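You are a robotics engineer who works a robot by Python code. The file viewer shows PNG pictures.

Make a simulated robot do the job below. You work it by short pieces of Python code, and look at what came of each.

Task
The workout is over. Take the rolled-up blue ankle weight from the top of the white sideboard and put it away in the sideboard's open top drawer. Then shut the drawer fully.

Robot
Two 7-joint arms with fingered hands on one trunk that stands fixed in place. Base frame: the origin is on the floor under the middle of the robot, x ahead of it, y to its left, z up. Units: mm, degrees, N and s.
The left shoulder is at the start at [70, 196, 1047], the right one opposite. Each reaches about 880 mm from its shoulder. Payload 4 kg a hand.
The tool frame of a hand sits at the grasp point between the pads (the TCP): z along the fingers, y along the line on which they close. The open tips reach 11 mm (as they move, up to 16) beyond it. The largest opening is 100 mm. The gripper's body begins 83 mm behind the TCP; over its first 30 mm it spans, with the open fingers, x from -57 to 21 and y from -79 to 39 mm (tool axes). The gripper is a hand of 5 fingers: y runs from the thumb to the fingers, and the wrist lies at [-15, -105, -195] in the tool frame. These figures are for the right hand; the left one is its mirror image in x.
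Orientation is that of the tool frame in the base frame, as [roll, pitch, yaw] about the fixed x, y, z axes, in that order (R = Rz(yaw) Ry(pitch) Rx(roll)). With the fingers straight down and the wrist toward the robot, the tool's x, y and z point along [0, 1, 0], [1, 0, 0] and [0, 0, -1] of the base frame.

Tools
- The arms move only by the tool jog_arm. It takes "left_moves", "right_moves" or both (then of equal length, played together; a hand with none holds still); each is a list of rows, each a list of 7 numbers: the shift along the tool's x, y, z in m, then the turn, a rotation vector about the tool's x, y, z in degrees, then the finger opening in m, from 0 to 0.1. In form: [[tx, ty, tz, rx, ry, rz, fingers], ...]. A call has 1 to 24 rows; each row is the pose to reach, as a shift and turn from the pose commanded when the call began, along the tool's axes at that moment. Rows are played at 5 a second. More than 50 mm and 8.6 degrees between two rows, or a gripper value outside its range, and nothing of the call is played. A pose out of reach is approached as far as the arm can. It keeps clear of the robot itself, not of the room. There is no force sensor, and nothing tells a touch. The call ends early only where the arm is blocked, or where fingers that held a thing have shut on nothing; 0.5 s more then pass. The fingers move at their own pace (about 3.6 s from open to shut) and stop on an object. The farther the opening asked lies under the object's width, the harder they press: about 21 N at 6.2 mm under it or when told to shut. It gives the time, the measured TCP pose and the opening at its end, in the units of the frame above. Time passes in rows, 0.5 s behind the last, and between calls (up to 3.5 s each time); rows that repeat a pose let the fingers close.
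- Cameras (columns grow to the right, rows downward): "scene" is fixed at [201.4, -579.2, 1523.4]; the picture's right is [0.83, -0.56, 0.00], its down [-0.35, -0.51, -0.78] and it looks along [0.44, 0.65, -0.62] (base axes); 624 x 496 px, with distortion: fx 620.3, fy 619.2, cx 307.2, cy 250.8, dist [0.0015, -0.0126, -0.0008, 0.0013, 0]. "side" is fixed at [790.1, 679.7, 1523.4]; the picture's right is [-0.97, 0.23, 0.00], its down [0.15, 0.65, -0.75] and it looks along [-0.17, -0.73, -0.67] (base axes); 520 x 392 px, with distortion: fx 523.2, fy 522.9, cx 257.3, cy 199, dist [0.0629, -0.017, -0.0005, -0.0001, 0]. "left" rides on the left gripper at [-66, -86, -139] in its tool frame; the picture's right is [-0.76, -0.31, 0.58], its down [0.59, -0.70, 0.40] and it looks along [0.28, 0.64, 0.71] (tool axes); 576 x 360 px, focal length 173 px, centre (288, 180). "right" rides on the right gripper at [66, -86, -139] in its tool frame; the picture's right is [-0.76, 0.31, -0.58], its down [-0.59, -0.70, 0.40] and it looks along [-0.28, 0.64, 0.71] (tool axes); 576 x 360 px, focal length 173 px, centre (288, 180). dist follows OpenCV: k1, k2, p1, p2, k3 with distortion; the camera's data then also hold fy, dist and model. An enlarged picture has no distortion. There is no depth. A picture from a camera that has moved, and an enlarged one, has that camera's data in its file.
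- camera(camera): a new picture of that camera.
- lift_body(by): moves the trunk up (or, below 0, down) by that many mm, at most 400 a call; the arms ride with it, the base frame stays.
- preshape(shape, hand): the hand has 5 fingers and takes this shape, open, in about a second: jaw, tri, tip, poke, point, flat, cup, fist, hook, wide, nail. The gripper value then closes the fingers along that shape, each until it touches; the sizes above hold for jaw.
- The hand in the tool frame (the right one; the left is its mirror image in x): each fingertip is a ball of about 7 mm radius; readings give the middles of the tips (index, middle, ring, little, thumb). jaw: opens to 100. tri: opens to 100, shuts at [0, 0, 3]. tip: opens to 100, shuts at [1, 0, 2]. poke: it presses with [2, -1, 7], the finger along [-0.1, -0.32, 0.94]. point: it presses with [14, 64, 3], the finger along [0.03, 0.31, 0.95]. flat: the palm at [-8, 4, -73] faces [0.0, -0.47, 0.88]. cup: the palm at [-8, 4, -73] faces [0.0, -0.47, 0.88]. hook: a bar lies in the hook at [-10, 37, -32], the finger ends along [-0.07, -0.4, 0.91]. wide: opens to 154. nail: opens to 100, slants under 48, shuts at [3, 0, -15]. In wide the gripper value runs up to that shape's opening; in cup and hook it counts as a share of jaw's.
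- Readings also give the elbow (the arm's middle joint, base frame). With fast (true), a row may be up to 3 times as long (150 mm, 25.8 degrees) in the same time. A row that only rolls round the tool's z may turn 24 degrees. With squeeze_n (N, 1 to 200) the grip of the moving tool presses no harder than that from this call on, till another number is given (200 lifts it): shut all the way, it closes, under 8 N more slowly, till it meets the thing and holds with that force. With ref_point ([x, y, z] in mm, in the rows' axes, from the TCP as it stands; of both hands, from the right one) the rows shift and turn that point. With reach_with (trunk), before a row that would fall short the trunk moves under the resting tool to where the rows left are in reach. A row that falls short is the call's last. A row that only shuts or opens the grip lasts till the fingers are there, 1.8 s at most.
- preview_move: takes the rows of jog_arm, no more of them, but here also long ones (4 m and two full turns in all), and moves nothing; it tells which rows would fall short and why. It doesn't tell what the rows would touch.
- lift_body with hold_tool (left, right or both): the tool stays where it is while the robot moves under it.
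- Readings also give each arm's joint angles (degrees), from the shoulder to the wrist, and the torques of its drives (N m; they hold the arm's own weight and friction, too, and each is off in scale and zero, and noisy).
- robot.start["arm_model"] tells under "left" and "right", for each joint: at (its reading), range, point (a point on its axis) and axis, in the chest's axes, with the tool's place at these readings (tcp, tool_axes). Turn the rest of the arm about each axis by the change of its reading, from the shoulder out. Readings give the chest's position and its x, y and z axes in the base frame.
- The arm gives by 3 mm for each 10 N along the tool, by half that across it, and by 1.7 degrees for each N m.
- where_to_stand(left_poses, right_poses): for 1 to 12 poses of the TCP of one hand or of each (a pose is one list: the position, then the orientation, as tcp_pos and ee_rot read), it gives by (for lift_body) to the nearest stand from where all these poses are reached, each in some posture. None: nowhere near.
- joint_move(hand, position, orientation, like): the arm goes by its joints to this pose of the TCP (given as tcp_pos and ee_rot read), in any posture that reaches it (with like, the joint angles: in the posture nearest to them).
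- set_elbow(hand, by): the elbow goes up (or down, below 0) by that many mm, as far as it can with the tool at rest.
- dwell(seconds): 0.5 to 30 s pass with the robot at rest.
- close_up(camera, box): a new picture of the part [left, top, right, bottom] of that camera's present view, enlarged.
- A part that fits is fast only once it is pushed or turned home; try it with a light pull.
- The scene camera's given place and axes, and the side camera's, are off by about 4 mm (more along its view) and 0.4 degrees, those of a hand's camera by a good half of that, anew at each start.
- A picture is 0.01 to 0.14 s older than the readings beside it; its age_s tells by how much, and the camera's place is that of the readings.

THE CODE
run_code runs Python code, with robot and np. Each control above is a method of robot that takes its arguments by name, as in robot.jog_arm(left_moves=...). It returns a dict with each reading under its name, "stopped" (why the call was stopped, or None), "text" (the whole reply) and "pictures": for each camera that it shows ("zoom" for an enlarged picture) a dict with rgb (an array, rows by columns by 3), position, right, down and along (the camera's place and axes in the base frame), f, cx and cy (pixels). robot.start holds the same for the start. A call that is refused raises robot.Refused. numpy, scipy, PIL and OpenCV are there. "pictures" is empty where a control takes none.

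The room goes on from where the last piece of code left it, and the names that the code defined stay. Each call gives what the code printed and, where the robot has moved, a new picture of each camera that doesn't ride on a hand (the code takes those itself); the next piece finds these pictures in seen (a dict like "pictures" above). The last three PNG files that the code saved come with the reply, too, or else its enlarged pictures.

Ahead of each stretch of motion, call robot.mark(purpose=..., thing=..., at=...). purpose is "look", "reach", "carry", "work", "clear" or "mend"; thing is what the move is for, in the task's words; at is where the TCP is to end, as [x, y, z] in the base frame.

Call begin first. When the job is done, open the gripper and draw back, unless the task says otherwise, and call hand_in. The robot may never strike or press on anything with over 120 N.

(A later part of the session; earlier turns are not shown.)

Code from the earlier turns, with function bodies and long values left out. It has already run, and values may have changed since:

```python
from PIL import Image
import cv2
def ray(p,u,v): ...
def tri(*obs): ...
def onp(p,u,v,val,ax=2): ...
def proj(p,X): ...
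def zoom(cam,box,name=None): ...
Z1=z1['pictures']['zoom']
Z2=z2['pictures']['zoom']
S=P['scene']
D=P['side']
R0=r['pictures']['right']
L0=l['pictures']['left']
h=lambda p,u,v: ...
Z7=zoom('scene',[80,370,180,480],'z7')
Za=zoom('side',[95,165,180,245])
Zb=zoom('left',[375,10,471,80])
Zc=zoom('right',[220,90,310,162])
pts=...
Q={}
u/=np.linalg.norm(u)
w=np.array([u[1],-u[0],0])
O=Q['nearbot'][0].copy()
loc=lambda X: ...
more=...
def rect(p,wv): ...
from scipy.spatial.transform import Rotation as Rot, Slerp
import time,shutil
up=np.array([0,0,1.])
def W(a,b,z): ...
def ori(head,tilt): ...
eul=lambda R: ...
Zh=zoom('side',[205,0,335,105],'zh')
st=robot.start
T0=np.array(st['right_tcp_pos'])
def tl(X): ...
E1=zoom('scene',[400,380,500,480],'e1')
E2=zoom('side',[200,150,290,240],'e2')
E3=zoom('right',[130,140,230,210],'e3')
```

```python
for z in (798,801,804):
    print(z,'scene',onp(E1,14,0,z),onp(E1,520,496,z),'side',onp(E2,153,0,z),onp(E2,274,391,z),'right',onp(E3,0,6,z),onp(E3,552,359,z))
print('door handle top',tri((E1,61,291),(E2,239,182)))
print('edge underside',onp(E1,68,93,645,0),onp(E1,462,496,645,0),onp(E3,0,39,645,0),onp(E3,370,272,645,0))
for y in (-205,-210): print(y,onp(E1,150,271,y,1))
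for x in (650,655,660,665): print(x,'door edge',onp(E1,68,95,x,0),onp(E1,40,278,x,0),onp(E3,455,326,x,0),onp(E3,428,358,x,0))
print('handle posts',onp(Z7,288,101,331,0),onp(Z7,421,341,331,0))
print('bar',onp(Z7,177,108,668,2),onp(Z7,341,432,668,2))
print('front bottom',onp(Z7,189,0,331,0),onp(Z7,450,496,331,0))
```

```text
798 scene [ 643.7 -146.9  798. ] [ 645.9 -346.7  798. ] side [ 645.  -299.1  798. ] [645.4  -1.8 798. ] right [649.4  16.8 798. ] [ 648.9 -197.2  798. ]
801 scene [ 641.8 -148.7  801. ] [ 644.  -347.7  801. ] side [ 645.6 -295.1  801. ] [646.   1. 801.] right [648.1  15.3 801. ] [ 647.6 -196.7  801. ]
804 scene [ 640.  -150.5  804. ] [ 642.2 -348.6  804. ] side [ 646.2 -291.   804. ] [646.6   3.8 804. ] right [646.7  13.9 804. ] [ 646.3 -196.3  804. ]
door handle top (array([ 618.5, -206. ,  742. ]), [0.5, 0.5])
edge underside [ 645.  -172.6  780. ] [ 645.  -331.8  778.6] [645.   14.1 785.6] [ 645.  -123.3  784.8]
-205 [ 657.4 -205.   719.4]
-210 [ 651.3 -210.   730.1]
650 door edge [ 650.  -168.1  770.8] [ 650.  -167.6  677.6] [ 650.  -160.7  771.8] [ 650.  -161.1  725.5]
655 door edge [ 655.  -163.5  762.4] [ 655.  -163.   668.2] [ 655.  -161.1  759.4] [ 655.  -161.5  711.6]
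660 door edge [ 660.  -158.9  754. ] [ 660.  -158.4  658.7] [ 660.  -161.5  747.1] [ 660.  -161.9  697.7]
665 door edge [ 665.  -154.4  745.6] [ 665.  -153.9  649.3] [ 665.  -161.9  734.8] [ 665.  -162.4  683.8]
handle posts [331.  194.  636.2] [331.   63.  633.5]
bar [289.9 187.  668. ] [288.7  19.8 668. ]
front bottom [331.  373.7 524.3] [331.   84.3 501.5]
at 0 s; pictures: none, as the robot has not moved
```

```python
AM=st['arm_model']
def fk(side,q,cp,ca):
    m=AM[side];R=np.eye(3);t=np.zeros(3);pts=[]
    for i in range(7):
        p=np.array(m['point'][i]);a=np.array(m['axis'][i]);a=a/np.linalg.norm(a)
        pts.append(R@p+t)
        Ri=Rot.from_rotvec(a*np.radians(q[i]-m['at'][i])).as_matrix()
        t=R@(p-Ri@p)+t;R=R@Ri
    C=np.array(ca).T
    return C@(R@np.array(m['tcp'])+t)+cp, C@R@np.array(m['tool_axes']).T, np.array([C@p+cp for p in pts])
cp=np.array(st['chest position']);ca=st['chest axes']
for e in (2,10,20,30,40,60):
    q=list(st['right_joint angles']);q[3]=e;_,_,pp=fk('right',q,cp,ca);print(e,np.linalg.norm(pp[5]-pp[1]).round(1))
def pose(s,side='right'): return np.array(s[side+'_tcp_pos'],float),Rot.from_euler('xyz',s[side+'_ee_rot'],degrees=True).as_matrix()
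def row(p0,R0_,p,R,g): return [*map(float,R0_.T@(p-p0)/1000),*map(float,Rot.from_matrix(R0_.T@R).as_rotvec(degrees=True)),float(g)/1000]
p0,Rr=pose(st)
for p,R in [(W(35,64,830),ori(36.8,27)),(W(22,64,830),ori(36.8,37)),(W(35,64,830),ori(36.8,20)),(np.array([780,-190,950.]),ori(36.8,25))]:
    print(robot.preview_move(right_moves=[row(p0,Rr,p,R,100)])['text'],'\n')
for x in (760,790,810,830,850,870,890,910):
    print(x,robot.where_to_stand(right_poses=[[x,-167,830]+eul(ori(36.8,22))])['text'])
```

```text
2 660.9
10 662.7
20 660.5
30 653.3
40 641.0
60 602.1
every row is in reach
right fingertips at the last pose, as now bent (base frame): [[882.0, -133.0, 855.0], [895.0, -144.0, 852.0], [904.0, -159.0, 856.0], [903.0, -179.0, 873.0], [806.0, -197.0, 801.0]] 

every row is in reach
right fingertips at the last pose, as now bent (base frame): [[868.0, -144.0, 863.0], [881.0, -155.0, 861.0], [889.0, -170.0, 864.0], [886.0, -192.0, 879.0], [801.0, -202.0, 793.0]] 

every row is in reach
right fingertips at the last pose, as now bent (base frame): [[884.0, -131.0, 849.0], [897.0, -143.0, 846.0], [906.0, -158.0, 849.0], [907.0, -176.0, 868.0], [804.0, -199.0, 807.0]] 

every row is in reach
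right fingertips at the last pose, as now bent (base frame): [[816.0, -155.0, 973.0], [829.0, -167.0, 970.0], [838.0, -182.0, 974.0], [837.0, -201.0, 991.0], [739.0, -221.0, 923.0]] 

760 by: -200.0
790 by: -200.0
810 by: -200.0
830 by: -200.0
850 by: -200.0
870 by: -200.0
890 by: None
910 by: None
at 0 s; pictures: scene, side
```

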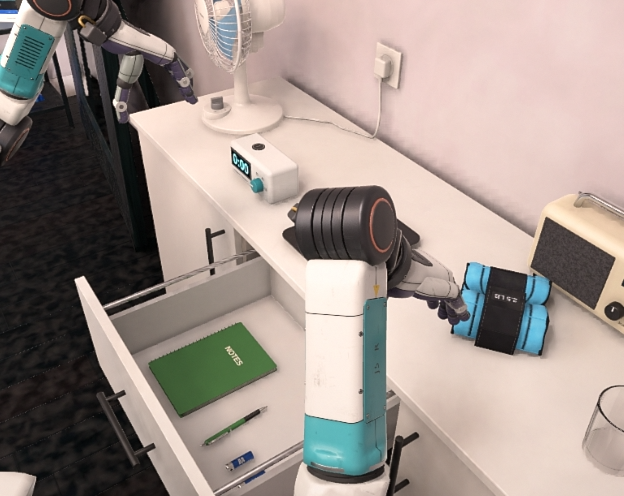

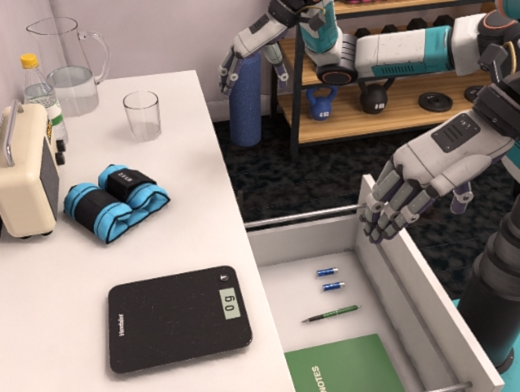

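```python
def sim(cases,T=5.0,dt=5e-4,snaps=(0.45,1.0,2.0,3.0,3.8,4.95)):
    B=len(cases);G=lambda k:np.array([c[k] for c in cases],float)
    ch=np.array([[79.5,835],[31.6,854.3],[0,812],[52.3,812],[104.6,812],[156.9,812],[128.5,856],[80.5,835.5],[67.5,871.5],[29.5,865],[-2,842],[-6,803.5]])
    n=13;X=np.zeros((B,n),complex);A=np.zeros((B,n));c=ch[:,0]+1j*ch[:,1]
    X[:,:11]=(c[1:]+c[:-1])/2;A[:,:11]=np.unwrap(np.angle(c[1:]-c[:-1]));L=np.abs(c[1:]-c[:-1])/2
    ga=np.zeros((B,n));gb=ga.copy();gr=ga.copy()
    ga[:,:7]=(G('a')-G('r'))[:,None];gb[:,:7]=(G('b')-G('r'))[:,None];gr[:,:7]=G('r')[:,None]
    ga[:,7:11]=18;gr[:,7:11]=1.5;ga[:,11]=30;ga[:,12]=12;gr[:,11:]=7.3
    prs=[(i,j) for i in range(n) for j in range(n) if i!=j and not(abs(i-j)==1 and max(i,j)<11) and not(min(i,j)>=11) and not(7<=i<11 and 7<=j<11)]
    I=[];J=[];sx=[];sy=[]
    for i,j in prs+[(i,-1) for i in range(n)]:
        for s in ([(1,1),(1,-1),(-1,1),(-1,-1)] if i<7 else [(1,0),(-1,0)]): I.append(i);J.append(j);sx.append(s[0]);sy.append(s[1])
    I,J,sx,sy=map(np.array,(I,J,sx,sy));fl=J<0;Jc=np.where(fl,0,J)
    lc=ga[:,I]*sx+1j*gb[:,I]*sy;MI=np.eye(n)[I];MJ=np.eye(n)[Jc]*(~fl)[:,None]
    mu=np.where((I>=11)|(J>=11),G('muf')[:,None],G('mu')[:,None]);ts=np.zeros(mu.shape)
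    aJ,bJ,rJ,rI=ga[:,Jc],gb[:,Jc],gr[:,Jc],gr[:,I]
    m=2.5e-4;In=m*500;V=np.zeros_like(X);Wv=np.zeros_like(A);wt=np.array([1.55]*7+[.04]*4+[0,0])
    lim=np.zeros((B,10));lim[:,:6]=np.radians(G('lim'))[:,None];lim[:,6:]=np.radians(95)
    fr=np.zeros((B,10));fr[:,:6]=G('fr')[:,None];js=np.zeros((B,10))
    s=np.full(B,57.5);Fm=np.zeros(B);out=[];zt,zf,uf=G('zt'),G('zf'),G('uf');tmax=np.radians(G('tmax'))
    u0=uf-57.5*np.cos(np.arcsin((zf-zt)/115))
    for k in range(int(T/dt)):
        t=k*dt
        if t>1.0: s=np.maximum(s-dt*16*(Fm<20),7.3)
        if t<3.0:
            til=np.minimum(np.arcsin(np.minimum((zf-zt)/(2*s),1)),tmax); zc=zt+s*np.sin(til) if True else 0
            zc=np.where(G('keep')>0,zf-s*np.sin(til),zc) if k%20==0 else zc0; zc0=zc
        dz=40*np.clip((1-t)/.55,0,1)+170*np.clip((t-3)/1.5,0,1)
        H=u0+1j*(zc+dz);ey=np.exp(1j*til)
        A[:,11]=til-np.pi/2+np.radians(15-(57.5-s)*.7);A[:,12]=til-np.pi/2+np.radians(8+(57.5-s)*.5)
        tg=np.stack([H+s*ey-30*np.exp(1j*A[:,11]),H-s*ey-12*np.exp(1j*A[:,12])],1)
        if k==0:X[:,11:]=tg
        E=np.exp(1j*A);F=-1j*wt-V*m*12;Tq=-Wv*In*12
        F[:,7:11]+=V[:,7:11]*m*8
        ff=(tg-X[:,11:])*4.0;F[:,11:]+=ff-V[:,11:]*.01;Fm=((ff[:,1]-ff[:,0])/ey).real/2
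        r1=E[:,:10]*L[:10];r2=-E[:,1:11]*L[1:]
        f=60*(X[:,1:11]+r2-X[:,:10]-r1)+.03*(V[:,1:11]+1j*Wv[:,1:11]*r2-V[:,:10]-1j*Wv[:,:10]*r1)
        q=A[:,1:11]-A[:,:10];qd=Wv[:,1:11]-Wv[:,:10];js=np.clip(js+qd*dt*3000,-fr,fr)
        tq=(q-np.clip(q,-lim,lim))*2e4+js;tq[:,:6]+=qd[:,:6]*2
        F[:,:10]+=f;F[:,1:11]-=f;Tq[:,:10]+=(r1.conj()*f).imag+tq;Tq[:,1:11]-=(r2.conj()*f).imag+tq
        XI=X[:,I];XJ=X[:,Jc];EJ=E[:,Jc];C=XI+E[:,I]*lc;l=(C-XJ)*EJ.conj()
        d=l-(np.clip(l.real,-aJ,aJ)+1j*np.clip(l.imag,-bJ,bJ));dn=np.abs(d)+1e-9
        N=np.where(fl,1j,d/dn*EJ);pen=np.where(fl,800+rI-C.imag,rI+rJ-dn)
        cpnt=C-N*rI;ri=cpnt-XI;rj=cpnt-XJ
        vr=(V[:,I]+1j*Wv[:,I]*ri-(V[:,Jc]+1j*Wv[:,Jc]*rj)*(~fl))*N.conj()
        fn=np.maximum(pen*15*min(1,.02+t*4)-.01*vr.real,0)*(pen>0)
        ts=np.clip(ts-vr.imag*dt*10,-mu*fn,mu*fn);fc=(fn+1j*ts)*N
        F+=fc@(MI-MJ);Tq+=(ri.conj()*fc).imag@MI-(rj.conj()*fc).imag@MJ
        V+=F/m*dt;Wv[:,:11]+=Tq[:,:11]/In*dt;X+=V*dt;A+=Wv*dt
        if any(abs(t-x)<dt/2 for x in snaps): out.append((X.copy(),A.copy(),s.copy()))
    im=np.full((B*150,len(out)*200,3),255,np.uint8)
    for b in range(B):
        for o,(Xs,As,ss) in enumerate(out):
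            sub=np.full((150,200,3),255,np.uint8);z0=max(890,Xs[b,11].imag+10);sc=.85
            px=lambda p:(int((p.real+50)*sc),int((z0-p.imag)*sc))
            cv2.line(sub,px(-50+800j),px(250+800j),(0,0,0),1)
            for i in range(n):
                pp=np.array([px(Xs[b,i]+np.exp(1j*As[b,i])*(ga[b,i]*np.sign(np.cos(a))+1j*gb[b,i]*np.sign(np.sin(a))+gr[b,i]*np.exp(1j*a))) for a in np.linspace(.1,6.38,33)])
                cv2.polylines(sub,[pp],True,(0,100,255) if i<7 else (0,0,0) if i<11 else (255,0,0),1)
            cv2.putText(sub,'%d w%d'%(b,2*ss[b]-15),(125,12),0,.4,(0,0,0));im[b*150:b*150+150,o*200:o*200+200]=sub
    return im,X[:,:7].imag.mean(1).round()
geo=[dict(a=25,b=12,r=12),dict(a=24,b=11.5,r=6),dict(a=22,b=11,r=2)]
cases=[dict(**g,mu=mu_,muf=1.0,lim=lm,fr=3,zt=808.5,zf=852,uf=83,tmax=37,keep=0) for g in geo for mu_,lm in ((0.6,127),(1.0,127),(0.8,145))]
t0=time.time();im,res=sim(cases);print(res,time.time()-t0);Image.fromarray(im).save('sim.png')
```

```text
[945. 946. 945. 950. 946. 949. 944. 939. 895.] 7.499434947967529
at 0 s; pictures: sim.png
```

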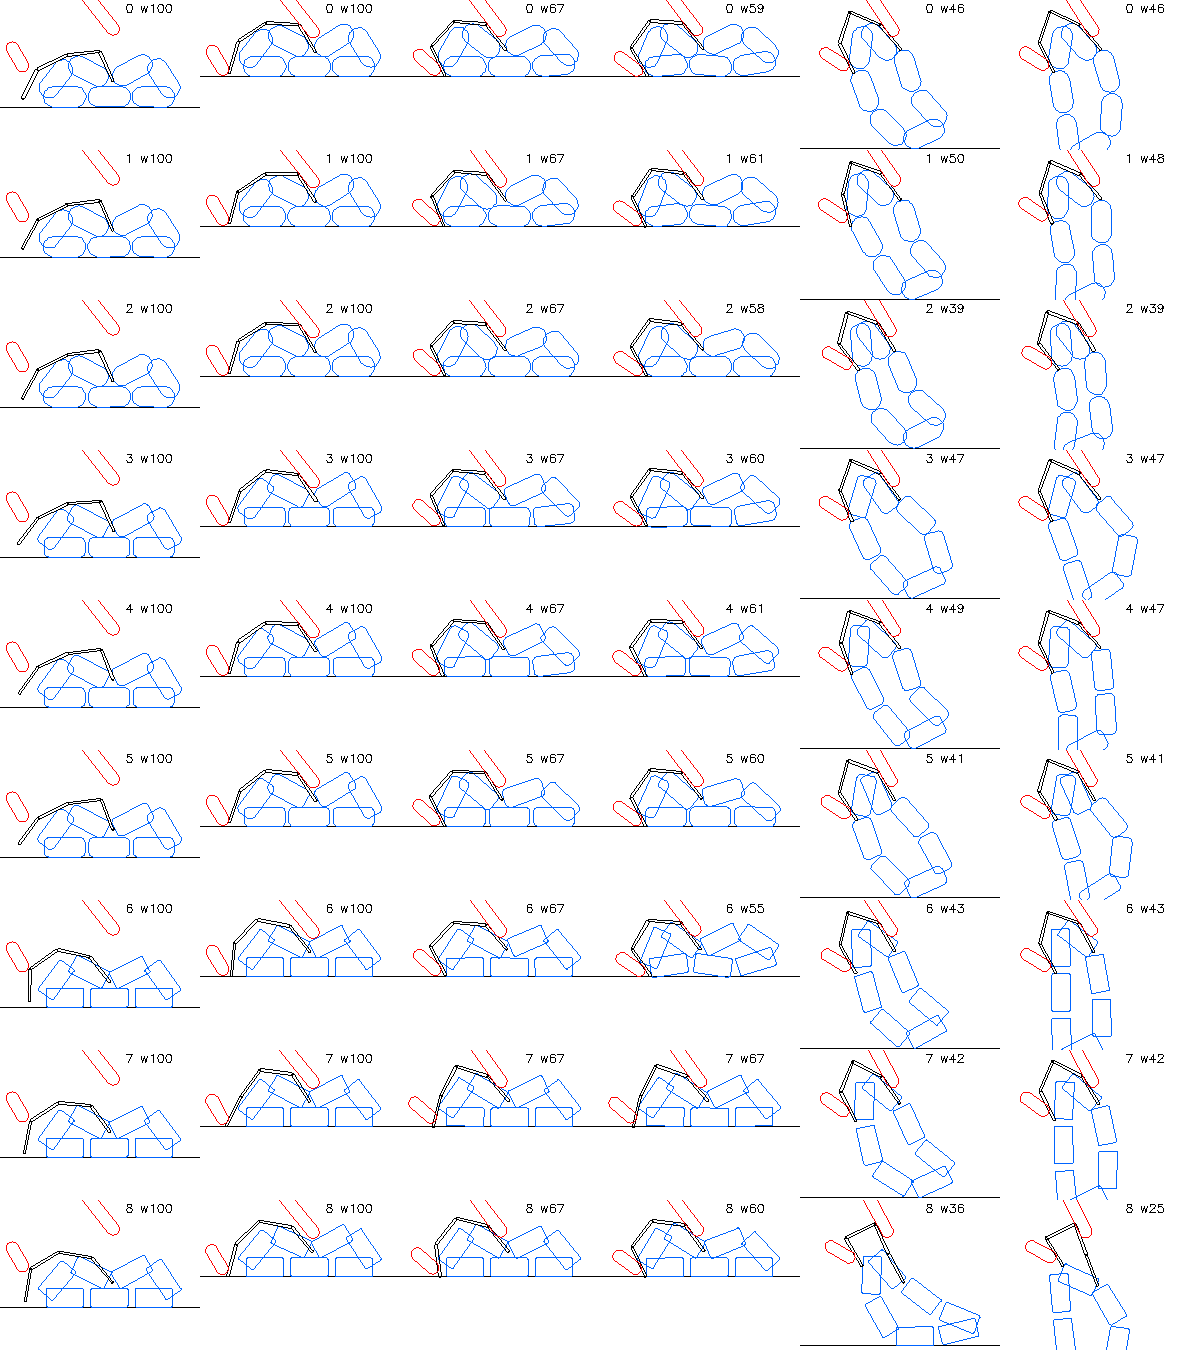

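```python
strat=[dict(zt=808.5,zf=852,uf=83,tmax=37,keep=0),dict(zt=808.5,zf=852,uf=83,tmax=22.2,keep=0),dict(zt=808.5,zf=852,uf=83,tmax=22.2,keep=1),dict(zt=808.5,zf=852,uf=83,tmax=30,keep=1),
dict(zt=812,zf=856,uf=83,tmax=30,keep=0),dict(zt=808.5,zf=848,uf=83,tmax=30,keep=0),dict(zt=813,zf=850,uf=83,tmax=19,keep=1),dict(zt=808.5,zf=857,uf=86,tmax=25,keep=0),dict(zt=812,zf=860,uf=86,tmax=25,keep=0)]
for s_ in strat:
    cases=[dict(**g,mu=mu_,muf=mf,lim=lm,fr=5,**s_) for mf in (1.0,0.75) for g in geo for mu_,lm in ((0.6,127),(1.0,127),(0.8,145))]
    im,res=sim(cases,snaps=(4.95,));print(s_,res.astype(int))
```

```text
{'zt': 808.5, 'zf': 852, 'uf': 83, 'tmax': 37, 'keep': 0} [945 946 945 950 947 949 944 826 896 945 946 945 948 947 948 944 939 894]
{'zt': 808.5, 'zf': 852, 'uf': 83, 'tmax': 22.2, 'keep': 0} [827 827 826 826 827 826 825 826 825 827 827 826 826 826 826 826 826 825]
{'zt': 808.5, 'zf': 852, 'uf': 83, 'tmax': 22.2, 'keep': 1} [949 949 946 952 951 948 944 947 895 948 946 948 952 949 949 943 944 888]
{'zt': 808.5, 'zf': 852, 'uf': 83, 'tmax': 30, 'keep': 1} [947 948 947 951 949 947 944 943 889 947 948 948 951 949 947 942 941 891]
{'zt': 812, 'zf': 856, 'uf': 83, 'tmax': 30, 'keep': 0} [939 942 848 942 945 943 938 826 885 936 838 841 937 827 841 895 844 885]
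{'zt': 808.5, 'zf': 848, 'uf': 83, 'tmax': 30, 'keep': 0} [944 945 936 947 945 943 943 944 943 943 945 944 946 945 946 942 943 942]
{'zt': 813, 'zf': 850, 'uf': 83, 'tmax': 19, 'keep': 1} [948 948 945 948 950 947 938 947 890 947 946 946 944 946 948 936 942 825]
{'zt': 808.5, 'zf': 857, 'uf': 86, 'tmax': 25, 'keep': 0} [827 827 826 827 826 826 826 826 825 827 827 826 826 826 826 826 825 825]
{'zt': 812, 'zf': 860, 'uf': 86, 'tmax': 25, 'keep': 0} [827 827 826 826 827 826 894 825 825 827 827 826 826 827 826 825 826 825]
at 0 s; pictures: none, as the robot has not moved
```

```python
cases=[dict(**geo[0],mu=.8,muf=1.0,lim=127,fr=5,**s_) for s_ in strat]
im,res=sim(cases,snaps=(1.0,2.0,2.99,3.1,3.25,3.6));print(res);Image.fromarray(im).save('sim.png')
```

```text
[945. 827. 948. 947. 943. 945. 947. 827. 827.]
at 0 s; pictures: sim.png
```

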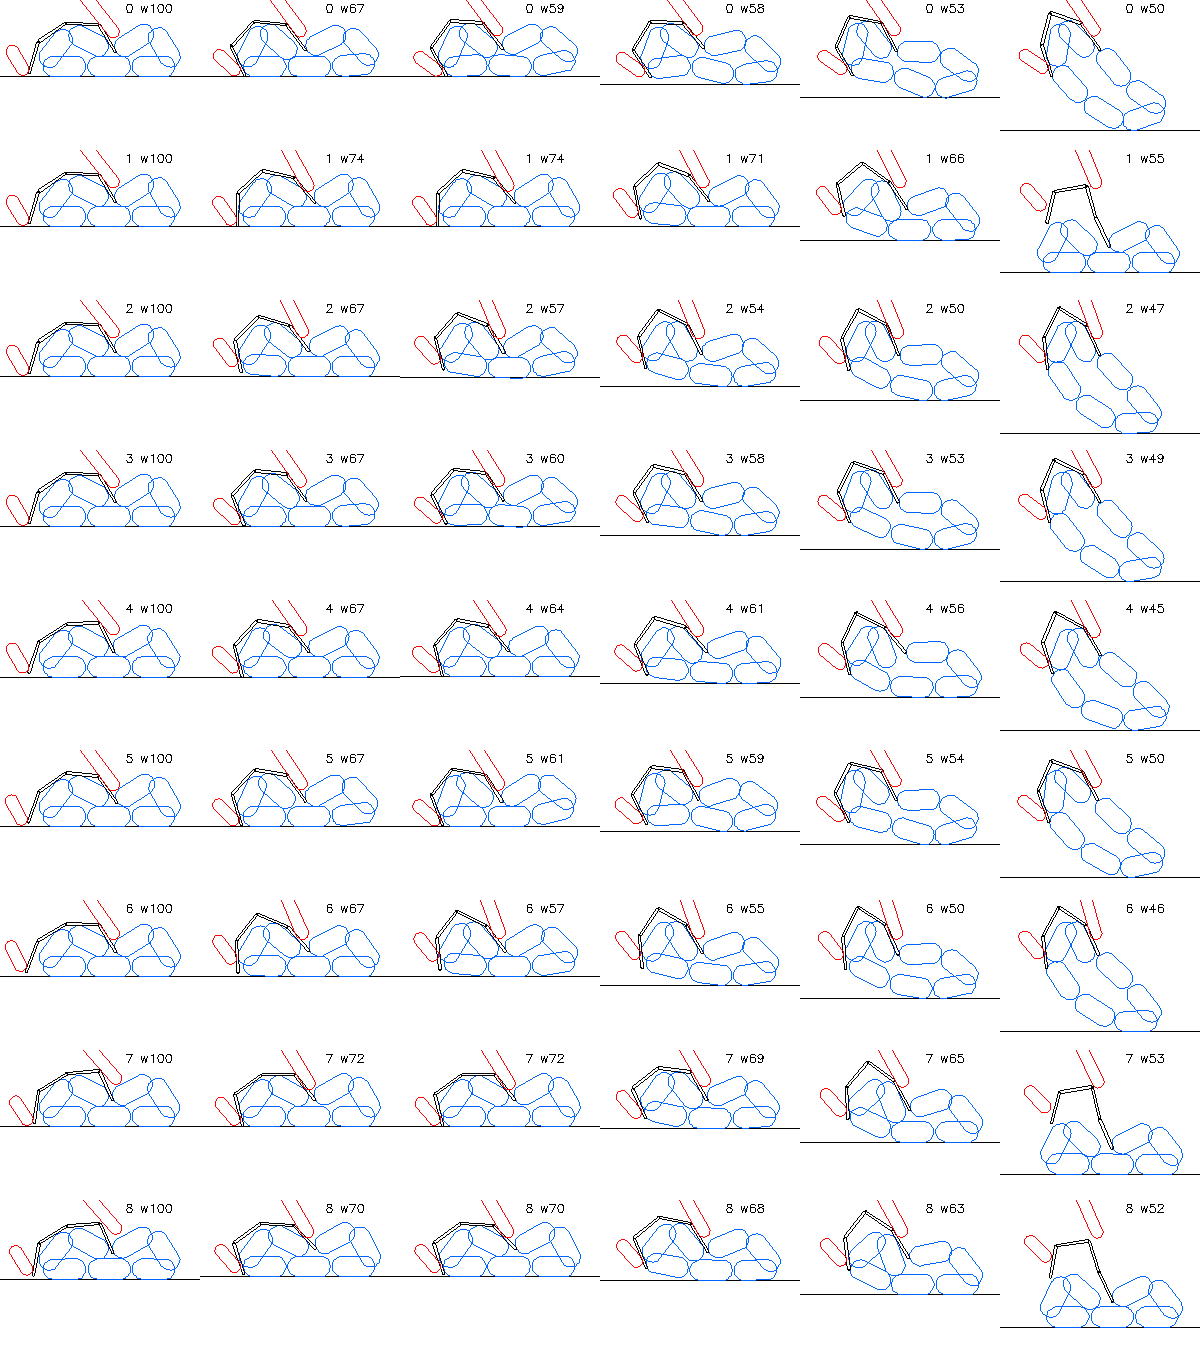

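```python
from scipy.optimize import least_squares
def ik(side,p,R,q0,cp,ca,wq=.02):
    rg=np.array(AM[side]['range']);q0=np.clip(q0,rg[:,0]+.1,rg[:,1]-.1)
    def f(q):
        a,b,_=fk(side,q,cp,ca);return np.r_[a-p,Rot.from_matrix(b@R.T).as_rotvec(degrees=True)*3,wq*(q-q0)]
    s=least_squares(f,q0,bounds=(rg[:,0],rg[:,1]));return s.x,np.linalg.norm(s.fun[:6])
qs=np.array(st['right_joint angles'])
for dz in (0,-100):
  for x in (760,810,830,843):
    q,e=ik('right',np.array([x,-167,830.]),ori(36.8,22),qs,cp+[0,0,dz],ca);print(dz,x,q.round(),round(e,1),fk('right',q,cp+[0,0,dz],ca)[2][[3,5]].round().tolist())
for x in (843,855,870,890,920):
    print(x,robot.preview_move(right_moves=[row(p0,Rr,np.array([x,-167,830.]),ori(36.8,22),100)])['text'].split('right fingertips')[0])
print(robot.preview_move(right_moves=[row(p0,Rr,np.array([843,-167,830.]),ori(36.8,22),100)]).keys())
```

```text
0 760 [ 60.  23. -20.  70.  59. -60. -28.] 0.0 [[335.0, -320.0, 866.0], [632.0, -281.0, 971.0]]
0 810 [ 70.  17. -19.  50.  60. -57. -39.] 0.0 [[371.0, -286.0, 907.0], [682.0, -281.0, 971.0]]
0 830 [ 75.  14. -18.  38.  61. -56. -46.] 0.1 [[386.0, -268.0, 935.0], [702.0, -281.0, 971.0]]
0 843 [ 81.  11. -16.  27.  62. -53. -52.] 0.1 [[398.0, -254.0, 964.0], [715.0, -281.0, 971.0]]
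-100 760 [ 70.  23. -20.  72.  58. -69. -21.] 0.0 [[360.0, -322.0, 812.0], [632.0, -281.0, 971.0]]
-100 810 [ 78.  18. -20.  52.  59. -65. -32.] 0.0 [[387.0, -290.0, 854.0], [682.0, -281.0, 971.0]]
-100 830 [ 83.  15. -19.  41.  59. -63. -38.] 0.0 [[398.0, -274.0, 880.0], [702.0, -281.0, 971.0]]
-100 843 [ 88.  12. -18.  31.  59. -61. -43.] 0.1 [[405.0, -261.0, 905.0], [715.0, -281.0, 971.0]]
843 every row is in reach

855 every row is in reach

870 right hand would fall short: row 1 (row 1: the arm is stretched; short by 18.0 mm and 2.0 degrees; the last pose is in reach with the trunk moved by -50.0 mm; with reach_with the robot looks for a place from which the rows are in reach)

890 right hand would fall short: row 1 (row 1: the arm is stretched; short by 40.0 mm and 5.0 degrees; the last pose is in reach with the trunk moved by -150.0 mm; with reach_with the robot looks for a place from which the rows are in reach)

920 right hand would fall short: row 1 (row 1: the arm is stretched; short by 69.0 mm and 7.0 degrees; no clear posture reaches the last pose from here; with reach_with the robot looks for a place from which the rows are in reach)

dict_keys(['stopped', 'text', 'every row is in reach', 'right fingertips at the last pose, as now bent (base frame)', 'pictures'])
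at 0 s; pictures: scene, side
```

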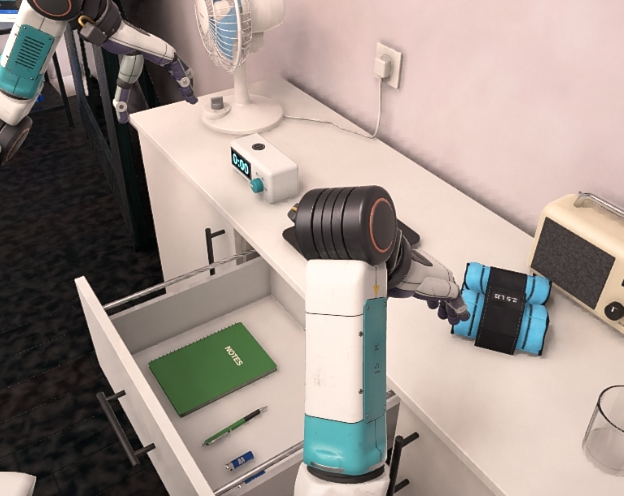

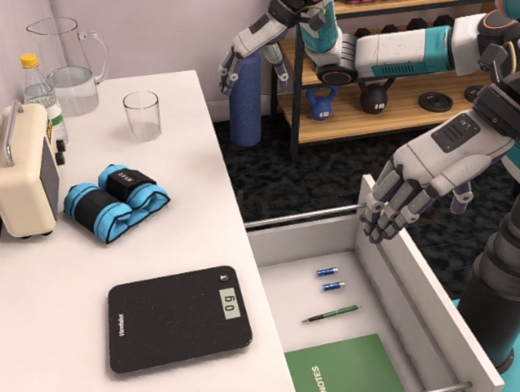

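```python
def sim2(cases,T,path,snaps,dt=5e-4,init=None):
    B=len(cases);G=lambda k:np.array([c[k] for c in cases],float)
    ch=np.array([[79.5,835],[31.6,854.3],[0,812],[52.3,812],[104.6,812],[156.9,812],[128.5,856],[80.5,835.5],[67.5,871.5],[29.5,865],[-2,842],[-6,803.5]])
    n=13;X=np.zeros((B,n),complex);A=np.zeros((B,n));c=ch[:,0]+1j*ch[:,1]
    X[:,:11]=(c[1:]+c[:-1])/2;A[:,:11]=np.unwrap(np.angle(c[1:]-c[:-1]));L=np.abs(c[1:]-c[:-1])/2
    ga=np.zeros((B,n));gb=ga.copy();gr=ga.copy()
    ga[:,:7]=(G('a')-G('r'))[:,None];gb[:,:7]=(G('b')-G('r'))[:,None];gr[:,:7]=G('r')[:,None]
    ga[:,7:11]=18;gr[:,7:11]=1.5;ga[:,11]=30;ga[:,12]=12;gr[:,11:]=7.3
    prs=[(i,j) for i in range(n) for j in range(n) if i!=j and not(abs(i-j)==1 and max(i,j)<11) and not(min(i,j)>=11) and not(7<=i<11 and 7<=j<11)]
    I=[];J=[];sx=[];sy=[]
    for i,j in prs+[(i,-1) for i in range(n)]:
        for s in ([(1,1),(1,-1),(-1,1),(-1,-1)] if i<7 else [(1,0),(-1,0)]): I.append(i);J.append(j);sx.append(s[0]);sy.append(s[1])
    I,J,sx,sy=map(np.array,(I,J,sx,sy));fl=J<0;Jc=np.where(fl,0,J)
    lc=ga[:,I]*sx+1j*gb[:,I]*sy;MI=np.eye(n)[I];MJ=np.eye(n)[Jc]*(~fl)[:,None]
    mu=np.where((I>=11)|(J>=11),G('muf')[:,None],G('mu')[:,None]);ts=np.zeros(mu.shape)
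    aJ,bJ,rJ,rI=ga[:,Jc],gb[:,Jc],gr[:,Jc],gr[:,I]
    m=2.5e-4;In=m*500;V=np.zeros_like(X);Wv=np.zeros_like(A);wt=np.array([1.55]*7+[.04]*4+[0,0])
    lim=np.zeros((B,10));lim[:,:6]=np.radians(G('lim'))[:,None];lim[:,6:]=np.radians(95)
    fr=np.zeros((B,10));fr[:,:6]=G('fr')[:,None];js=np.zeros((B,10))
    s=np.full(B,57.5);Fm=np.zeros(B);out=[];PP={k:G(k) for k in cases[0]}
    for k in range(int(T/dt)):
        t=k*dt
        H,til,sc_=path(t,PP)
        s=np.where(sc_>s,np.minimum(s+dt*16,sc_),np.maximum(s-dt*16*(Fm<20),sc_));ey=np.exp(1j*til)
        A[:,11]=til-np.pi/2+np.radians(15-(57.5-s)*.7);A[:,12]=til-np.pi/2+np.radians(8+(57.5-s)*.5)
        tg=np.stack([H+s*ey-30*np.exp(1j*A[:,11]),H-s*ey-12*np.exp(1j*A[:,12])],1)
        if k==0:X[:,11:]=tg
        E=np.exp(1j*A);F=-1j*wt-V*m*12;Tq=-Wv*In*12
        F[:,7:11]+=V[:,7:11]*m*8
        ff=(tg-X[:,11:])*4.0;F[:,11:]+=ff-V[:,11:]*.01;Fm=((ff[:,1]-ff[:,0])/ey).real/2
        r1=E[:,:10]*L[:10];r2=-E[:,1:11]*L[1:]
        f=60*(X[:,1:11]+r2-X[:,:10]-r1)+.03*(V[:,1:11]+1j*Wv[:,1:11]*r2-V[:,:10]-1j*Wv[:,:10]*r1)
        q=A[:,1:11]-A[:,:10];qd=Wv[:,1:11]-Wv[:,:10];js=np.clip(js+qd*dt*3000,-fr,fr)
        tq=(q-np.clip(q,-lim,lim))*2e4+js;tq[:,:6]+=qd[:,:6]*2
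        F[:,:10]+=f;F[:,1:11]-=f;Tq[:,:10]+=(r1.conj()*f).imag+tq;Tq[:,1:11]-=(r2.conj()*f).imag+tq
        XI=X[:,I];XJ=X[:,Jc];EJ=E[:,Jc];C=XI+E[:,I]*lc;l=(C-XJ)*EJ.conj()
        d=l-(np.clip(l.real,-aJ,aJ)+1j*np.clip(l.imag,-bJ,bJ));dn=np.abs(d)+1e-9
        N=np.where(fl,1j,d/dn*EJ);pen=np.where(fl,800+rI-C.imag,rI+rJ-dn)
        cpnt=C-N*rI;ri=cpnt-XI;rj=cpnt-XJ
        vr=(V[:,I]+1j*Wv[:,I]*ri-(V[:,Jc]+1j*Wv[:,Jc]*rj)*(~fl))*N.conj()
        fn=np.maximum(pen*15*min(1,.02+t*4)-.01*vr.real,0)*(pen>0)
        ts=np.clip(ts-vr.imag*dt*10,-mu*fn,mu*fn);fc=(fn+1j*ts)*N
        F+=fc@(MI-MJ);Tq+=(ri.conj()*fc).imag@MI-(rj.conj()*fc).imag@MJ
        V+=F/m*dt;Wv[:,:11]+=Tq[:,:11]/In*dt;X+=V*dt;A+=Wv*dt
        if any(abs(t-x)<dt/2 for x in snaps): out.append((X.copy(),A.copy(),s.copy(),ff.sum(1)))
    im=np.full((B*150,len(out)*200,3),255,np.uint8)
    for b in range(B):
        for o,(Xs,As,ss,fs) in enumerate(out):
            sub=np.full((150,200,3),255,np.uint8);sc=.7
            px=lambda p:(int((p.real+110)*sc),int((1005-p.imag)*sc))
            cv2.line(sub,px(-150+800j),px(250+800j),(0,0,0),1);cv2.line(sub,px(30+790j),px(30+1000j),(200,200,200),1)
            for i in range(n):
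                pp=np.array([px(Xs[b,i]+np.exp(1j*As[b,i])*(ga[b,i]*np.sign(np.cos(a))+1j*gb[b,i]*np.sign(np.sin(a))+gr[b,i]*np.exp(1j*a))) for a in np.linspace(.1,6.38,33)])
                cv2.polylines(sub,[pp],True,(0,100,255) if i<7 else (0,0,0) if i<11 else (255,0,0),1)
            cv2.putText(sub,'%d w%d F%d'%(b,2*ss[b]-15,fs[b].imag),(2,12),0,.35,(0,0,0));im[b*150:b*150+150,o*200:o*200+200]=sub
    return im,X
def path(t,P_):
    cl=lambda a,b:np.clip((t-a)/(b-a),0,1)
    z=870-40*cl(.45,1)+9*cl(1,2.5)+165*cl(2.7,4.7)-50*cl(5.5,6)-(954-P_['zend'])*cl(6,8)+100*cl(9.5,10.3)
    x=30-P_['back']*cl(6.1,7.7)
    return x+1j*z, np.radians(22+(P_['t2']-22)*cl(4.5,5.5)), (57.5 if t<1 else 7 if t<8.2 else 48)
cases=[dict(**geo[0],mu=.8,muf=1.0,lim=127,fr=5,back=bk,t2=t2,zend=845) for t2 in (0,12,22) for bk in (15,45,75)]
im,_=sim2(cases,10.5,path,(5.9,6.7,7.4,8.15,9.4,10.45));Image.fromarray(im).save('sim.png')
```

```text
at 0 s; pictures: sim.png
```

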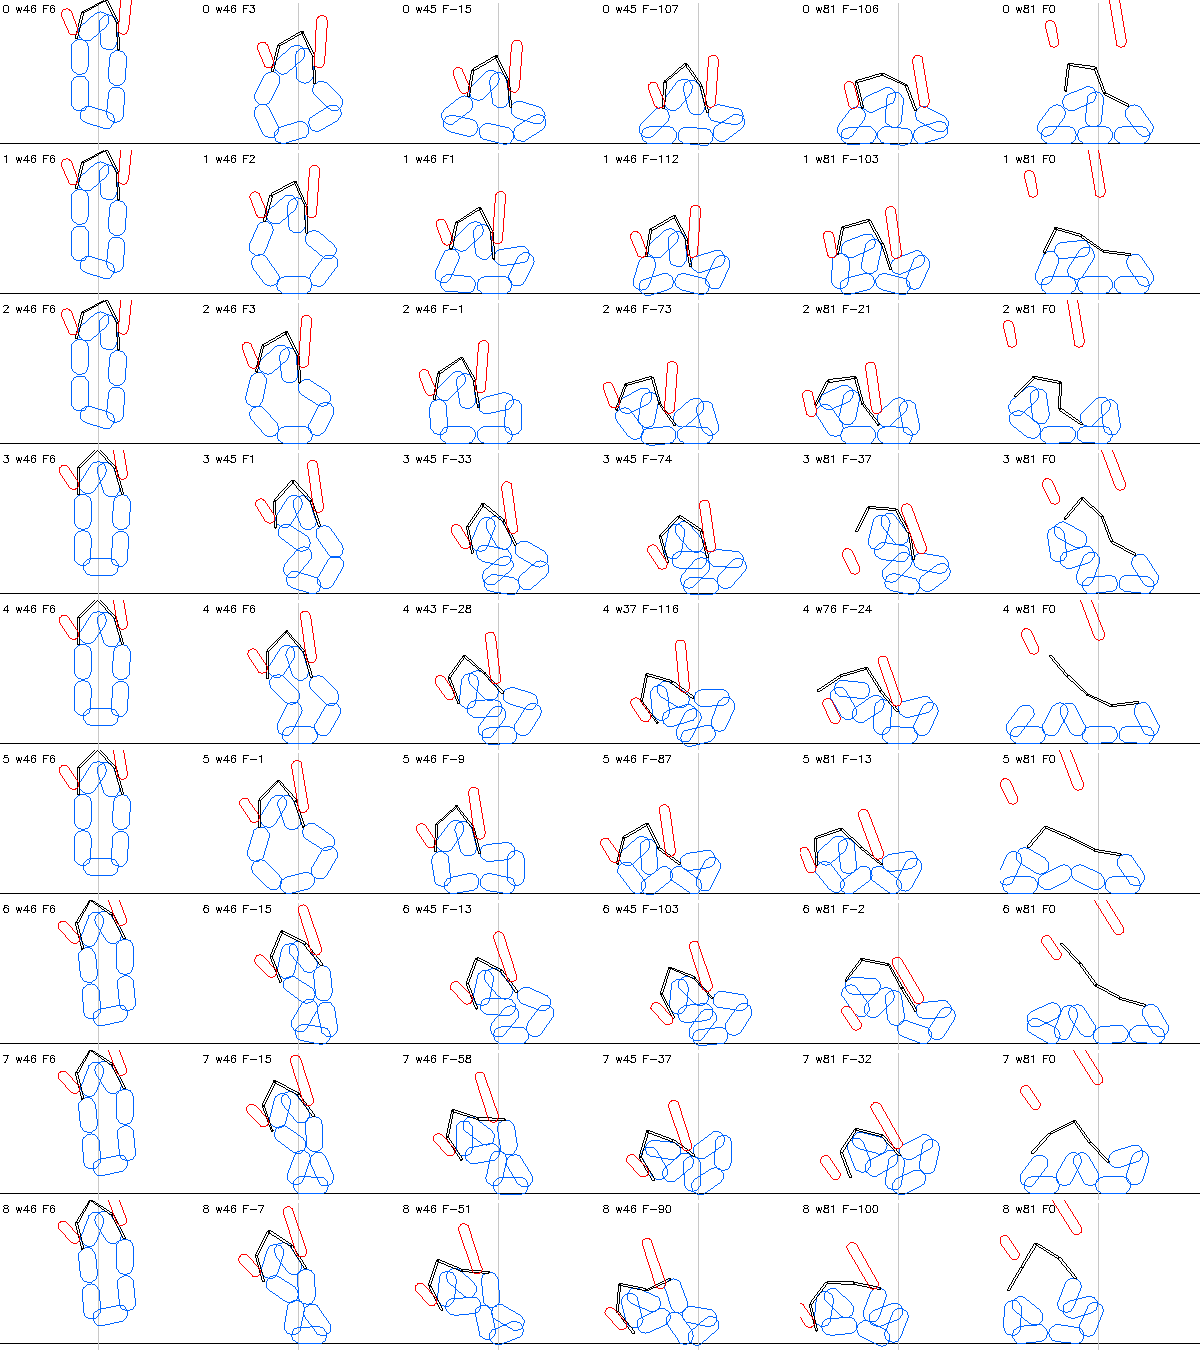

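```python
from scipy.interpolate import PchipInterpolator
cmd={s:pose(st,s) for s in ('left','right')};last=st
def plan(side,wps,step=32,ang=6,ease=True,n=None):
    p0,R0_=cmd[side];g0=last[side+'_gripper_width']
    ps=np.array([p0]+[np.array(x[0],float) for x in wps]);Rs=Rot.from_matrix([R0_]+[x[1] for x in wps])
    gs=[wps[0][2] if wps[0][2]==0 else min(g0,100)]+[x[2] for x in wps]
    d=np.maximum(np.linalg.norm(np.diff(ps,axis=0),axis=1)/step,np.degrees((Rs[:-1].inv()*Rs[1:]).magnitude())/ang);s=np.r_[0,np.cumsum(d)]
    n=n or min(24,int(np.ceil(s[-1]*(1.25 if ease else 1)))+1);t=np.arange(1,n+1)/n
    if ease:t=.5*t+.5*(3*t**2-2*t**3)
    t=np.minimum(t*s[-1],s[-1])
    return list(zip(PchipInterpolator(s,ps)(t),Slerp(s,Rs)(t).as_matrix(),np.interp(t,s,gs)))
def rows(side,tr): return [row(*cmd[side],*x) for x in tr]
def prev(side,tr): print(robot.preview_move(**{side+'_moves':rows(side,tr)})['text'])
def show(r,side='right'):
    print('t',r['t'],'stopped',r['stopped'])
    for k in ('_tcp_pos','_ee_rot','_gripper_width','_fingertips','_joint angles','_joint torques','_elbow'): print(side+k,r[side+k])
    print(r['chest position'],r['chest axes'][0])
def go(side,tr,**kw):
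    global last
    r=robot.jog_arm(**{side+'_moves':rows(side,tr)},**kw);last=r
    cmd[side]=(np.array(tr[-1][0]),tr[-1][1]) if not r['stopped'] else pose(r,side)
    show(r,side)
    if r['stopped']:print(r['text'])
    return r
Rg=ori(36.8,22);pre=W(31,63,885)
tr=plan('right',[([740,-190,965],ori(22,15),100),(pre,Rg,100)])
prev('right',tr)
robot.mark(purpose='reach',thing='rolled-up blue ankle weight',at=W(29,63,832).round().tolist())
r=go('right',tr)
A1=zoom('right',[150,60,420,320],'a1');A2=zoom('side',[50,110,200,250],'a2');A3=zoom('left',[365,0,495,80],'a3')
```

```text
every row is in reach
right fingertips at the last pose, as now bent (base frame): [[880.0, -133.0, 906.0], [893.0, -145.0, 903.0], [902.0, -160.0, 906.0], [902.0, -178.0, 924.0], [801.0, -200.0, 861.0]]
t 3.1 stopped None
right_tcp_pos [842.3, -168.2, 884.9]
right_ee_rot [158.3, -0.1, 126.8]
right_gripper_width 99.8
right_fingertips [[6.6, 55.4, 0.4], [-11.3, 56.9, 3.7], [-27.6, 56.1, 0.4], [-43.0, 53.2, -21.3], [-0.3, -58.1, 2.5]]
right_joint angles [84.2, 14.8, -26.9, 31.7, 68.2, -55.8, -44.0]
right_joint torques [23.67, 1.62, 5.33, 6.85, 0.55, 1.0, 0.03]
right_elbow [400.1, -269.0, 984.8]
[49.6, 0.4, 1050.8] [0.9859, 0.0, -0.1674]
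at 3 s; pictures: scene, side, a1.png, a2.png, a3.png
```

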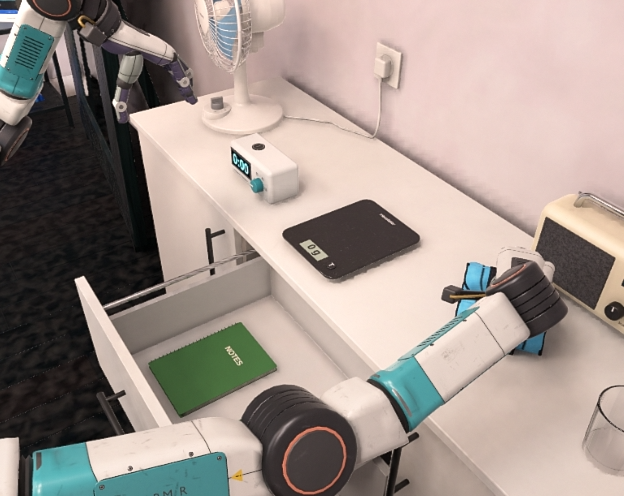

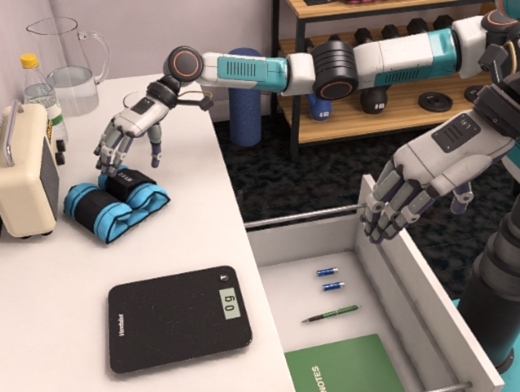

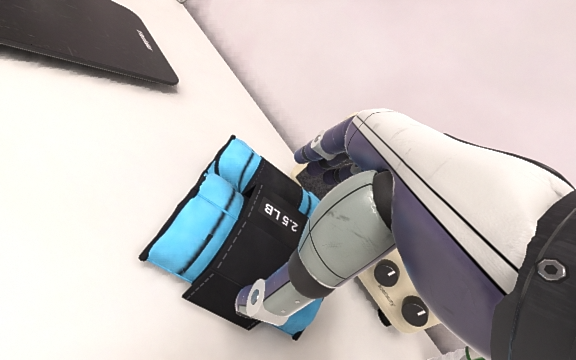

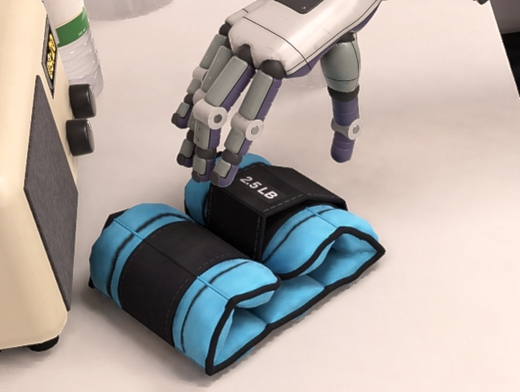

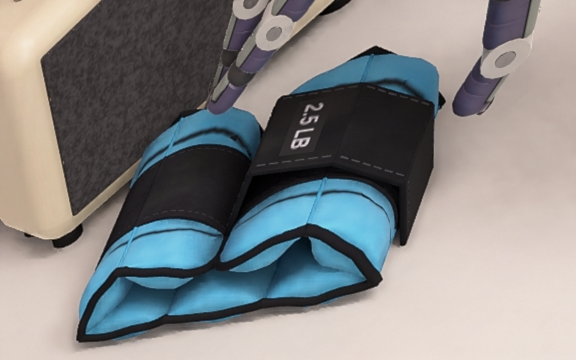

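```python
def tips(r,side='right'):
    p,R=pose(r,side);return np.array([p+R@np.array(t) for t in r[side+'_fingertips']])
tp=tips(last);print([loc(t) for t in tp])
print('thumb',loc(tri((A2,343,153),(A3,469,101),(A1,246,303))[0]),'index',loc(tri((A2,222,177),(A3,222,98),(A1,303,156))[0]))
print('side+left only: thumb',loc(tri((A2,343,153),(A3,469,101))[0]),'index',loc(tri((A2,222,177),(A3,222,98))[0]),'nearbot',loc(tri(h(Za,832,345),h(Zb,857,548))[0]))
for nm,o in dict(s4L=[(A1,182,296),(A3,404,245),h(Zc,464,655),(Z1,214,404)],nb=[(A1,143,257),h(Zc,338,590),(A3,377,280)],s1=[(A1,256,184),(A3,245,171),(A2,267,214)]).items():
    X,e=tri(*o);print(nm,loc(X),e)
def ov(p,pts,name,rad=7):
    im=p['rgb'].copy()
    for X in pts:
        c=proj(p,X)[0];d=(X-p['position'])@p['along'];cv2.circle(im,(int(round(c[0])),int(round(c[1]))),max(2,int(rad*p['f']/d)),(255,0,0),1)
    Image.fromarray(im).save(name+'.png')
ov(A1,tp,'a1');ov(A2,tp,'a2');ov(A3,tp,'a3')
```

```text
[array([ 82.2,  55.5, 905. ]), array([ 84.8,  73.4, 902.5]), array([ 82.9,  89.7, 905.2]), array([ 72.2, 105.2, 924.3]), array([-22.5,  62.4, 861.1])]
thumb [-23.2  60.8 857.6] index [ 81.7  55.7 904.3]
side+left only: thumb [-20.5  53.4 863.1] index [ 82.   51.6 905.6] nearbot [ 2.000e-01 -1.800e+00  8.135e+02]
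s4L [ -5.5  38.7 800.3] [2.5, 1.0, 1.3, 2.6]
nb [5.000e-01 2.600e+00 8.108e+02] [1.4, 1.3, 0.2]
s1 [ 65.3  39.2 867.8] [2.7, 4.3, 3.0]
at 3 s; pictures: a1.png, a2.png, a3.png
```

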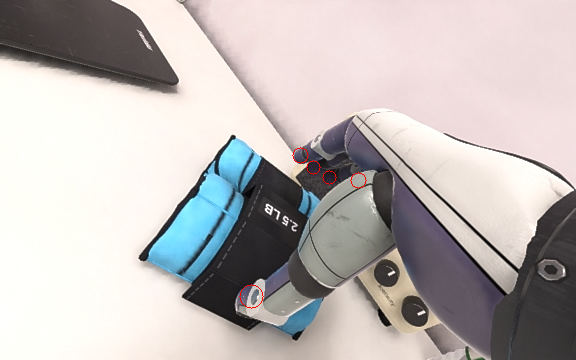

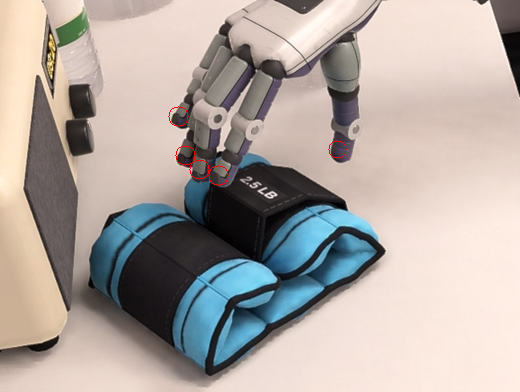

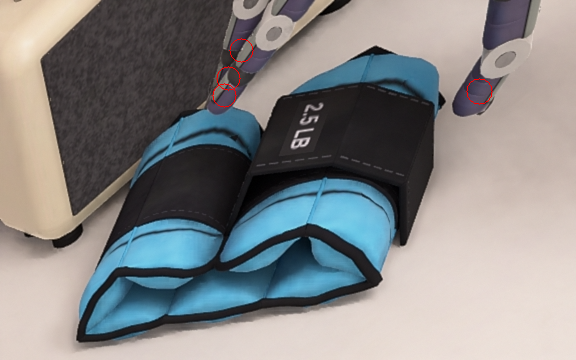

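```python
Rg=ori(36.8,21)
tr=plan('right',[(W(29,63,833),Rg,100)],n=5)
r=go('right',tr);print([loc(t) for t in tips(r)])
A1=zoom('right',[150,60,420,320],'a1');A2=zoom('side',[50,110,200,250],'a2');A3=zoom('left',[365,0,495,80],'a3')
```

```text
t 4.6 stopped None
right_tcp_pos [842.2, -168.3, 834.6]
right_ee_rot [158.4, -0.1, 126.7]
right_gripper_width 99.9
right_fingertips [[5.9, 57.7, -1.2], [-11.3, 56.9, 3.7], [-28.0, 57.6, -0.6], [-43.0, 53.2, -21.3], [-0.3, -58.1, 2.5]]
right_joint angles [80.9, 13.8, -25.4, 28.7, 69.3, -52.3, -49.4]
right_joint torques [21.03, 1.67, 4.62, 5.52, 0.19, 0.46, -0.06]
right_elbow [395.9, -265.4, 965.8]
[49.5, 0.5, 1050.8] [0.9859, 0.0, -0.1672]
[array([ 83.7,  56.3, 857. ]), array([ 84.7,  73.5, 852.1]), array([ 83.7,  90.2, 856.3]), array([ 72. , 105.3, 873.9]), array([-22.6,  62.3, 810.9])]
at 5 s; pictures: scene, side, a1.png, a2.png, a3.png
```

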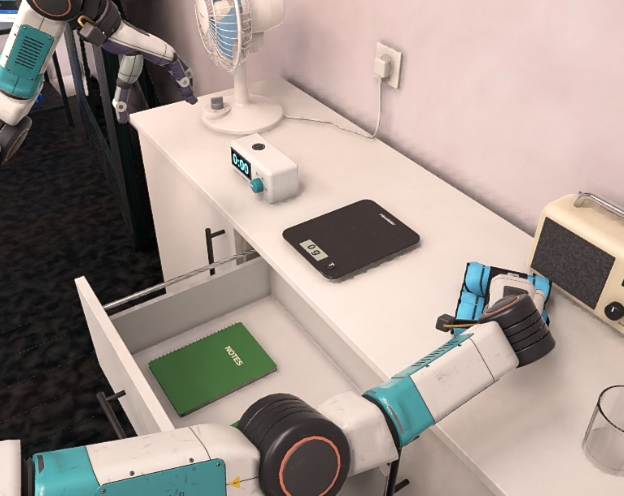

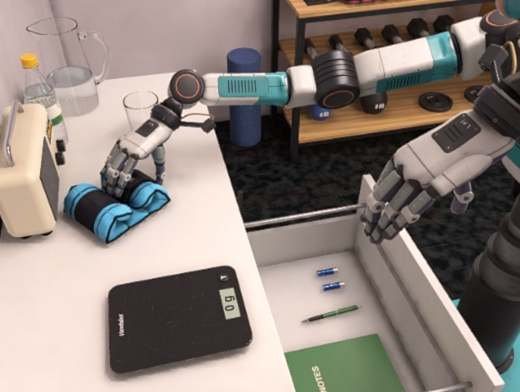

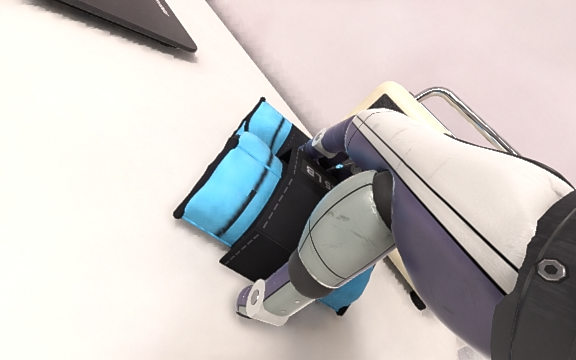

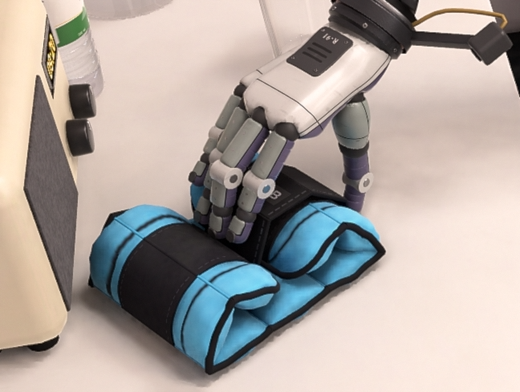

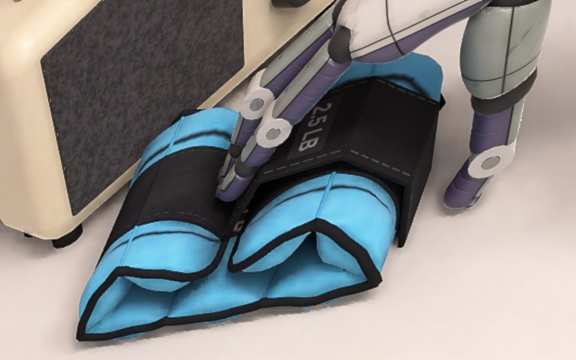

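```python
tr=[(W(29,63,833+7*min(1,max(0,(i-1)/8))),Rg,0) for i in range(1,11)]
tr[0]=(W(29.3,63,833.2),Rg,94)
for i in range(1,8): tr[i]=(tr[i][0],Rg,94-6*i)
r=go('right',tr);print([loc(t) for t in tips(r)])
A1=zoom('right',[150,60,420,320],'a1');A2=zoom('side',[50,110,200,250],'a2');A3=zoom('left',[365,0,495,80],'a3')
```

```text
t 9.8 stopped None
right_tcp_pos [840.5, -170.1, 839.3]
right_ee_rot [158.9, 0.1, 126.8]
right_gripper_width 65.8
right_fingertips [[5.8, 40.7, 3.8], [-10.9, 42.0, 3.5], [-28.0, 39.5, -0.2], [-43.1, 39.1, -14.1], [1.3, -41.2, 3.4]]
right_joint angles [80.9, 14.2, -25.7, 29.9, 68.7, -53.2, -48.1]
right_joint torques [25.96, 0.59, 5.52, 7.31, 0.82, 1.52, 0.05]
right_elbow [397.3, -267.9, 967.2]
[49.5, 0.4, 1050.8] [0.9859, 0.0, -0.1673]
[array([ 67.4,  56.7, 850.4]), array([ 68.5,  73.4, 851.2]), array([ 64.8,  90.5, 853.8]), array([ 59.4, 105.6, 866.6]), array([ -9.2,  61.3, 821.3])]
at 10 s; pictures: scene, side, a1.png, a2.png, a3.png
```

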